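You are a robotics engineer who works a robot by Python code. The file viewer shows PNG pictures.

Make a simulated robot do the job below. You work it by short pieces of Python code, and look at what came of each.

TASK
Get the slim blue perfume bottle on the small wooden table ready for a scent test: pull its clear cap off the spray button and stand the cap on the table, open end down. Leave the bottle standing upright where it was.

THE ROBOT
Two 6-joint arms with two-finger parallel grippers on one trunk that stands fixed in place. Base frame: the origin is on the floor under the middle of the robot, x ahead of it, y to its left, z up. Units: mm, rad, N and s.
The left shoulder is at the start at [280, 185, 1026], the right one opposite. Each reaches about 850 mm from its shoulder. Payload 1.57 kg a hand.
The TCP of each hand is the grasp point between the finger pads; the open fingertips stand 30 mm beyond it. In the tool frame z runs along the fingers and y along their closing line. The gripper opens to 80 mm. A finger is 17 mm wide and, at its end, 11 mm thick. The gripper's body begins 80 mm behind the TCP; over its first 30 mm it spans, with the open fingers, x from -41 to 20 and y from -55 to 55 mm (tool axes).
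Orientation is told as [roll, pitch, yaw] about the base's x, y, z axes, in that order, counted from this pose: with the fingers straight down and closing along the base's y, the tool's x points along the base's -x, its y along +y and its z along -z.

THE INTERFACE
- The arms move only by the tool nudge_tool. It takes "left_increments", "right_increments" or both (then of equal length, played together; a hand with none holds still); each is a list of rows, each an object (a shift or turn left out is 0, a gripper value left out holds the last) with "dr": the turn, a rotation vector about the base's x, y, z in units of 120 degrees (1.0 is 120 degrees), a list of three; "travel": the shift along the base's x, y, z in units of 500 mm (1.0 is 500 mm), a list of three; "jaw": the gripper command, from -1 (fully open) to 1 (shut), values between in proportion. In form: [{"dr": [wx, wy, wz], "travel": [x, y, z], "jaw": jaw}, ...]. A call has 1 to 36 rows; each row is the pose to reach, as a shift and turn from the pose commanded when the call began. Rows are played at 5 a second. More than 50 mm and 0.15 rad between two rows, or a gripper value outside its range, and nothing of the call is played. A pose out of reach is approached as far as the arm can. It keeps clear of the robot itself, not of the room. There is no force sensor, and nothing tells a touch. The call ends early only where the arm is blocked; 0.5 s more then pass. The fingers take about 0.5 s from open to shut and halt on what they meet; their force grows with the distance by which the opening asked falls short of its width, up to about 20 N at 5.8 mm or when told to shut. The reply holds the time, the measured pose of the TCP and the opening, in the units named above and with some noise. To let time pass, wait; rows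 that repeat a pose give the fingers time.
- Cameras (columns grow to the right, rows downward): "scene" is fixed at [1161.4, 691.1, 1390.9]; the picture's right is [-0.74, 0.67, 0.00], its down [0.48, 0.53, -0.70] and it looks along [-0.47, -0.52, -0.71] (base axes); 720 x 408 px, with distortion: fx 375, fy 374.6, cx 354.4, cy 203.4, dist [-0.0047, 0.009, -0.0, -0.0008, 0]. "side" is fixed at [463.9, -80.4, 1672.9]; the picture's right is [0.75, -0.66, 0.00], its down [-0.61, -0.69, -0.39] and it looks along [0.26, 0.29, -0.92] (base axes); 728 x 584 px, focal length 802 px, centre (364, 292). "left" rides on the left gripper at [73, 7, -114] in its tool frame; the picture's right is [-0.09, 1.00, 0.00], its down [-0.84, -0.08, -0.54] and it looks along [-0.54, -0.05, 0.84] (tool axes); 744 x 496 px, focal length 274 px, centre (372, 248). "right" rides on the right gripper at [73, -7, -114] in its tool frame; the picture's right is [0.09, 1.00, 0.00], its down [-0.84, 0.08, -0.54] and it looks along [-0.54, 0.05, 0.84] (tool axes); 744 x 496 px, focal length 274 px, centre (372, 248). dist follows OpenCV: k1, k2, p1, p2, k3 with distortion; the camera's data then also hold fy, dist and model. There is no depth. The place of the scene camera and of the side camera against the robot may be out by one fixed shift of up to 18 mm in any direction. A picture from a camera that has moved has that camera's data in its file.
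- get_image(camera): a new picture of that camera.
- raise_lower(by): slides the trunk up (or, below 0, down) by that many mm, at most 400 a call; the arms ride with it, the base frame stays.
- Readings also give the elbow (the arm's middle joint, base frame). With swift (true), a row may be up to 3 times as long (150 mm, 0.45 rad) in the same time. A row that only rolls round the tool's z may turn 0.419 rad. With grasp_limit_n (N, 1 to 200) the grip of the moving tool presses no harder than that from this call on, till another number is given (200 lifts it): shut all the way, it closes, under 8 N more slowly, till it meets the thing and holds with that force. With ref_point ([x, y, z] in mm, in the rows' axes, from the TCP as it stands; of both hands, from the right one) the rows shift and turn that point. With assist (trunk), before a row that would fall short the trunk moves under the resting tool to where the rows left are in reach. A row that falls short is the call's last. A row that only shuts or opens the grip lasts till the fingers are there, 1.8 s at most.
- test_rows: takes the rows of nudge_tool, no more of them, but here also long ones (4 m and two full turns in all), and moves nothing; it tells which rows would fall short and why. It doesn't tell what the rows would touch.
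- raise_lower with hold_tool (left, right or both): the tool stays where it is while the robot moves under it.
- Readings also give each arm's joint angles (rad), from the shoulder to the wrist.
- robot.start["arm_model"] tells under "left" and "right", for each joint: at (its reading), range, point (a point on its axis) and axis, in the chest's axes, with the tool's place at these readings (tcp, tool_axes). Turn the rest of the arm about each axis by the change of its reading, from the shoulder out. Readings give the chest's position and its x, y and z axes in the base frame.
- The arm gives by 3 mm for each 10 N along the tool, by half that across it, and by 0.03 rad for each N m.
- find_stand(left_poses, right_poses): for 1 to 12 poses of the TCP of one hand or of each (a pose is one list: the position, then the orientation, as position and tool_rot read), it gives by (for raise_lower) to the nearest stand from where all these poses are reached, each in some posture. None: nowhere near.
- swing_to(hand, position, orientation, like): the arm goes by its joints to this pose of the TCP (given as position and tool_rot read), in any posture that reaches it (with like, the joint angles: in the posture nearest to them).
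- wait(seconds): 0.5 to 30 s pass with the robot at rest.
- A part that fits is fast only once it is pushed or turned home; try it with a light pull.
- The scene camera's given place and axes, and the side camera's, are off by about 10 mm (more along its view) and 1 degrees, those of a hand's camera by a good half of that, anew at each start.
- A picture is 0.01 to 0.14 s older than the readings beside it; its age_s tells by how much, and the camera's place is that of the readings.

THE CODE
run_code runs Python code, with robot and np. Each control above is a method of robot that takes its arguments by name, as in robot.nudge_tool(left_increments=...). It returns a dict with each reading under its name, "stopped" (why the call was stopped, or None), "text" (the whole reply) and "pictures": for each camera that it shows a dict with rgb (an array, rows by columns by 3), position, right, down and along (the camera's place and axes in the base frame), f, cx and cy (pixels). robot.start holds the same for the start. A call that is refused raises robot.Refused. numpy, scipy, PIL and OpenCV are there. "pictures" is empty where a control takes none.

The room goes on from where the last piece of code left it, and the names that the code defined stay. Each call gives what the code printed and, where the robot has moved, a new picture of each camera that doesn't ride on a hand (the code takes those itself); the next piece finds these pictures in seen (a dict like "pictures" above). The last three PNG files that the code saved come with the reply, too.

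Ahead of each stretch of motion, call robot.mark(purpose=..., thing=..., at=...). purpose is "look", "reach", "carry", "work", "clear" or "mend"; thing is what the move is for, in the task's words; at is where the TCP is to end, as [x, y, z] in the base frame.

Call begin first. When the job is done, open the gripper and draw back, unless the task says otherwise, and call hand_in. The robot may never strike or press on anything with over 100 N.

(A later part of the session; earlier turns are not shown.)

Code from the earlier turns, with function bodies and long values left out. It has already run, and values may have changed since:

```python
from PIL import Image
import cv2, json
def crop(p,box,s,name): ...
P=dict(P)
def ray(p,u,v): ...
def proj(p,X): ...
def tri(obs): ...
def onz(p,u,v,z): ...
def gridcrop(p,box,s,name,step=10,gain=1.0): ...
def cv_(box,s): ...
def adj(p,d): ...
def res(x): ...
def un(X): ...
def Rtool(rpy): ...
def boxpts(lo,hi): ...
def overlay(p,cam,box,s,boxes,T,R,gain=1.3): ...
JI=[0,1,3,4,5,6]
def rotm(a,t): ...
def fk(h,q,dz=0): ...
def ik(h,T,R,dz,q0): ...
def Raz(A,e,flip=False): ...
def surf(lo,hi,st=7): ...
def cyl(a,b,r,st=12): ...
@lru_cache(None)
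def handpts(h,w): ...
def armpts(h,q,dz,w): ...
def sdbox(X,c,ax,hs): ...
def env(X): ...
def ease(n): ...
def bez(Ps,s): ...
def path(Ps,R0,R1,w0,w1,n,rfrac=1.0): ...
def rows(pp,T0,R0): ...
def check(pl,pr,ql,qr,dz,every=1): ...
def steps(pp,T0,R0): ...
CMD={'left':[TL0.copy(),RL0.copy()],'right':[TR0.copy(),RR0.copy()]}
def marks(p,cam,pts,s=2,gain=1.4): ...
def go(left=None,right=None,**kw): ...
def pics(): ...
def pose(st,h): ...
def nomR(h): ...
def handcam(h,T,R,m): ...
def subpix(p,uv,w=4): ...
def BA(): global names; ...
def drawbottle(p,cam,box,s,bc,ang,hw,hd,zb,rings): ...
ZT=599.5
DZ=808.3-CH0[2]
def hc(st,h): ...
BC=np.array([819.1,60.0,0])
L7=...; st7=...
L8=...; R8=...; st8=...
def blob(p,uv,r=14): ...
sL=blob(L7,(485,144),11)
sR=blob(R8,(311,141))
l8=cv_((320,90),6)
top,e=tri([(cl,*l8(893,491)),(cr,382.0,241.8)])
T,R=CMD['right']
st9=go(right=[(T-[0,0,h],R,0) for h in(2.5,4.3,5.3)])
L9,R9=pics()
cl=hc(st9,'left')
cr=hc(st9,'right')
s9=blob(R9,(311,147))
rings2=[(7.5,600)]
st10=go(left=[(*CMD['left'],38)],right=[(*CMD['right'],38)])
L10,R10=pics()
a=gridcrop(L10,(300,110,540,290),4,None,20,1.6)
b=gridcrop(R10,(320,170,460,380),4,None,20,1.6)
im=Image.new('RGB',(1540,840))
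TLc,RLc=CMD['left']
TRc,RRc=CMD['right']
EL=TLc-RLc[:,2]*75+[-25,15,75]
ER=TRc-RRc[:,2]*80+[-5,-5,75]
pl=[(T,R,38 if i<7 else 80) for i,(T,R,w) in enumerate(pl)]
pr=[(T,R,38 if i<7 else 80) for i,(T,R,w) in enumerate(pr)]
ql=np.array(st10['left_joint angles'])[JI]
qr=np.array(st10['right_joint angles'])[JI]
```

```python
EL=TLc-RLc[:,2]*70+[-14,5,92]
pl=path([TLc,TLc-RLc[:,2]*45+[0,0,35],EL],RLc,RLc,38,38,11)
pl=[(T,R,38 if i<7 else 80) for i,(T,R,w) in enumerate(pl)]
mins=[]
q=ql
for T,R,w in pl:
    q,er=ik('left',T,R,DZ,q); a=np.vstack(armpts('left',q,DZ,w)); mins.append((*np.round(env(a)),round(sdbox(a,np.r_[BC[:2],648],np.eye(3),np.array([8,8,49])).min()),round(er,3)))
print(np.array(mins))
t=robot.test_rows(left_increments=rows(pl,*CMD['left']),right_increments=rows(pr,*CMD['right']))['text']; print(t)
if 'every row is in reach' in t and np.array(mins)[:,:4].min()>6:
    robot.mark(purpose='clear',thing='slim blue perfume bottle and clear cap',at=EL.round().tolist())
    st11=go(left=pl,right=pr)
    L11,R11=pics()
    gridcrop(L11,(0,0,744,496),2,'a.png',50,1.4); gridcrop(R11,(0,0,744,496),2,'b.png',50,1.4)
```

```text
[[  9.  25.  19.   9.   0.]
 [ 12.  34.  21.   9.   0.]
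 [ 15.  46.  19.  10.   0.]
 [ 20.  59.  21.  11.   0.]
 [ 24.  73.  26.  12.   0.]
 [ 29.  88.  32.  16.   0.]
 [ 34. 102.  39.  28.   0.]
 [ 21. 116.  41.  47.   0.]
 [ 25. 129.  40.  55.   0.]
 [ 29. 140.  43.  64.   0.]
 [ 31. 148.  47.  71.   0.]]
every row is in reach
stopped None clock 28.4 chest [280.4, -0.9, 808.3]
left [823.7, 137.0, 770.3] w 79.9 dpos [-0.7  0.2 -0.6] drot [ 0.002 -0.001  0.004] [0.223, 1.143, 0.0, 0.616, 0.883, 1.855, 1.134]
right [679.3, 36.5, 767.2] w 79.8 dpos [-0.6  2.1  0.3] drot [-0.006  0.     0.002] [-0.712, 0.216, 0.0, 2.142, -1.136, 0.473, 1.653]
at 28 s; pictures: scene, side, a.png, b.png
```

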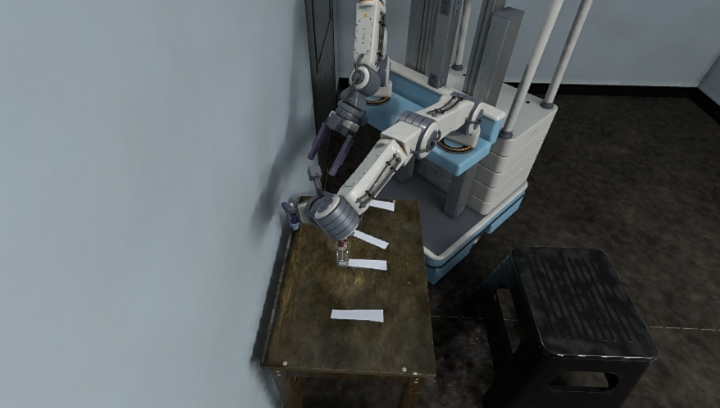

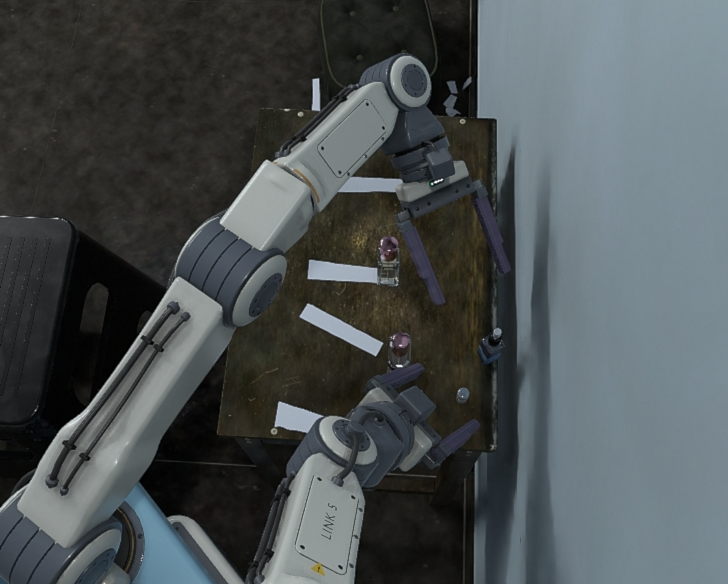

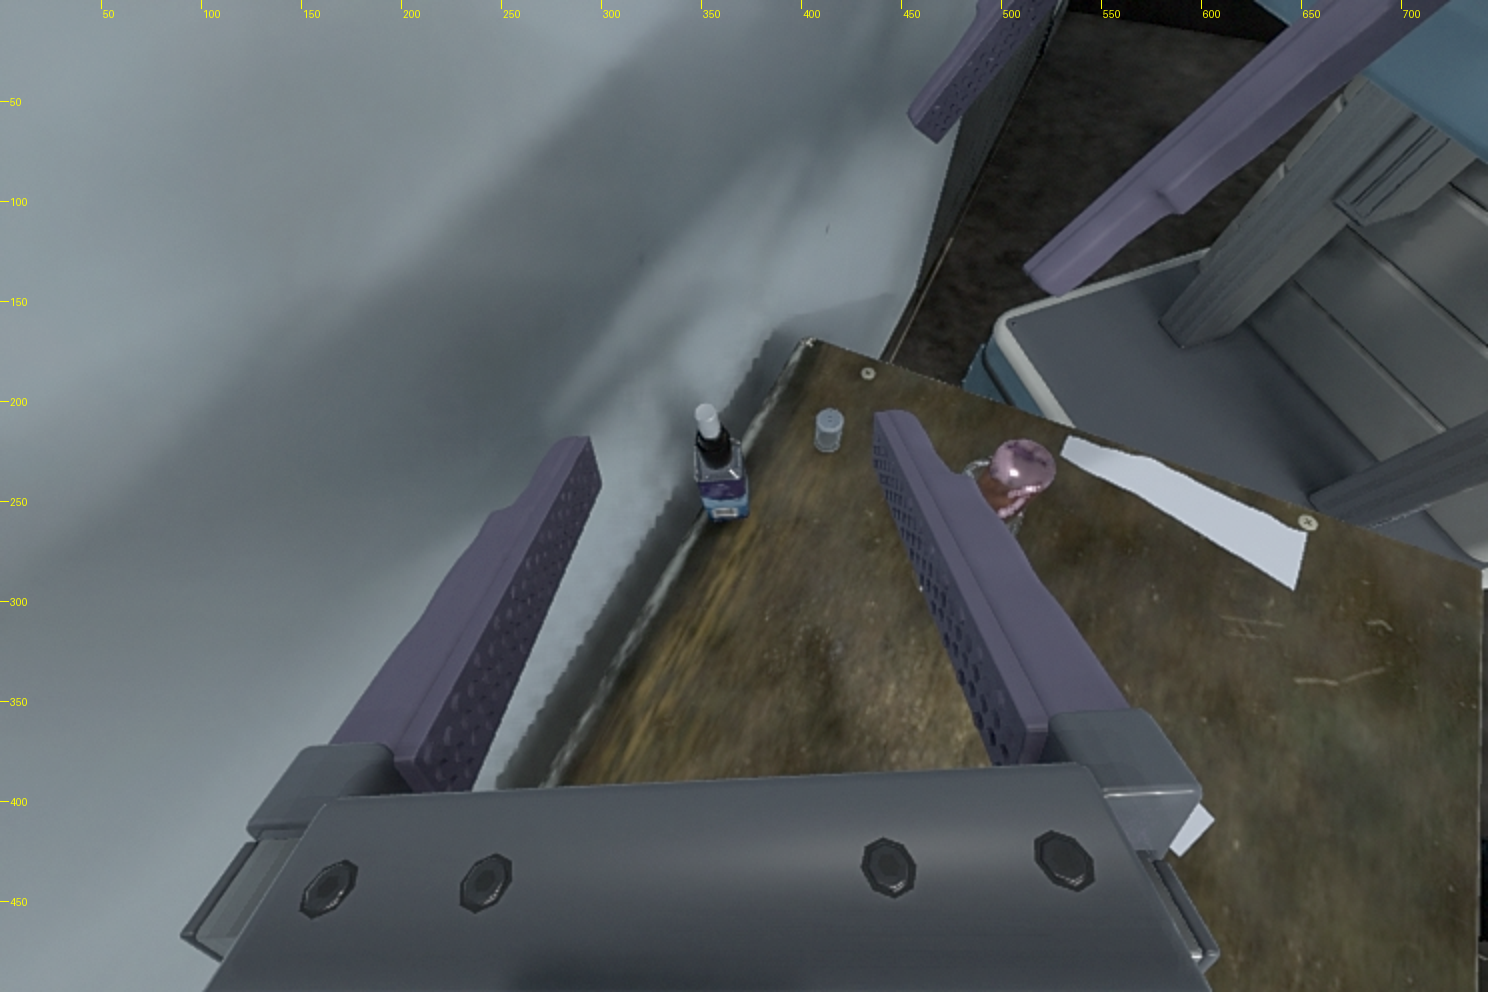

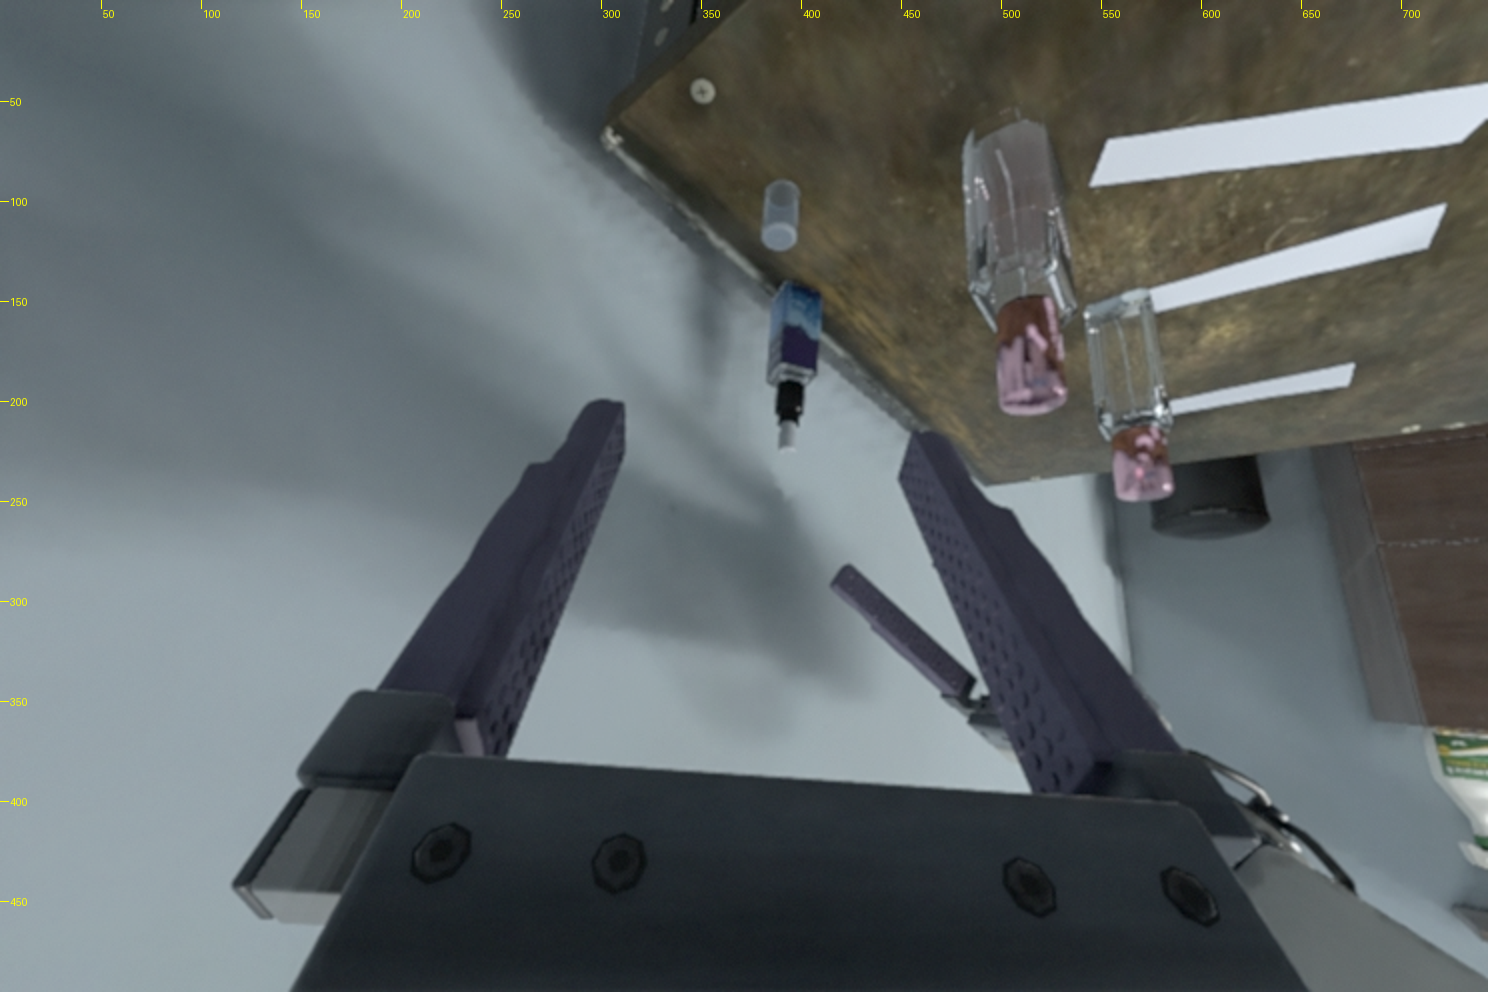

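```python
a=gridcrop(P['side'],(360,225,520,420),5,None,20,1.5); b=gridcrop(seen['side'],(360,225,520,420),5,None,20,1.5)
im=Image.new('RGB',(1610,975)); im.paste(a,(0,0)); im.paste(b,(810,0)); im.save('a.png')
print('button top',tri([(hc(st11,'left'),352.5,205.5),(hc(st11,'right'),393,222.5)]))
print('cap top',tri([(hc(st11,'left'),414.5,208.5),(hc(st11,'right'),389,118)]))
```

```text
button top (array([818.57586835,  59.58481541, 695.97357502]), [[0.6, 0.9], [-0.7, 0.4]])
cap top (array([750.43365946,  40.43869747, 625.91993552]), [[0.3, 0.3], [-0.5, 0.3]])
at 28 s; pictures: a.png
```

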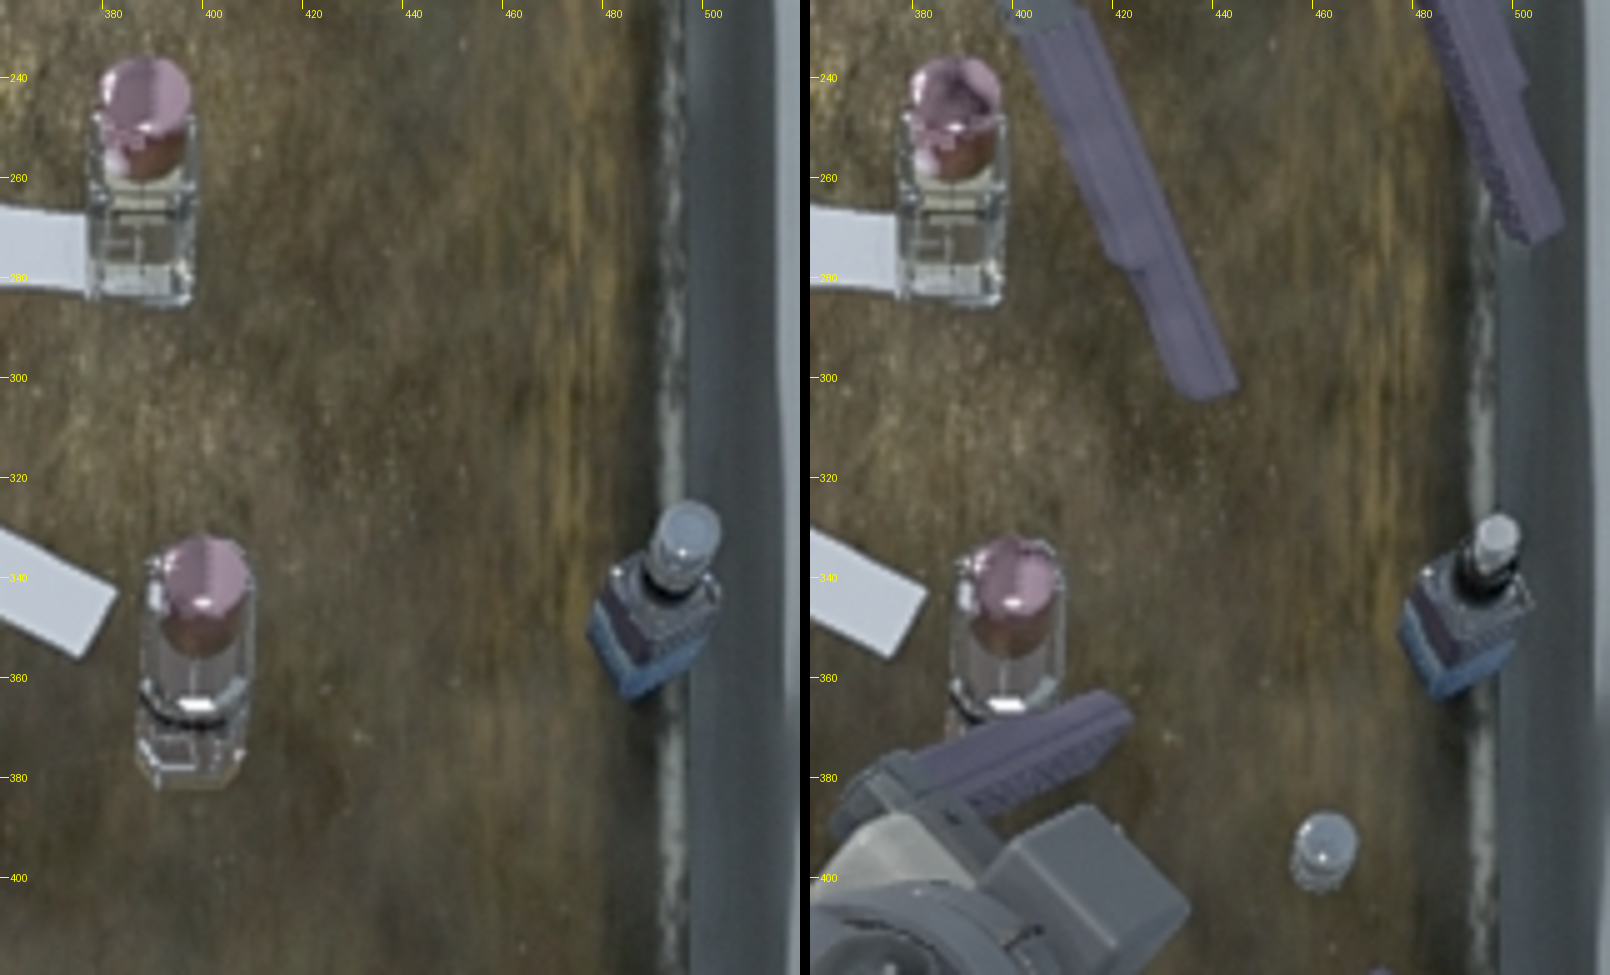

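Request:
hand_in()

```text
Handed in.
```

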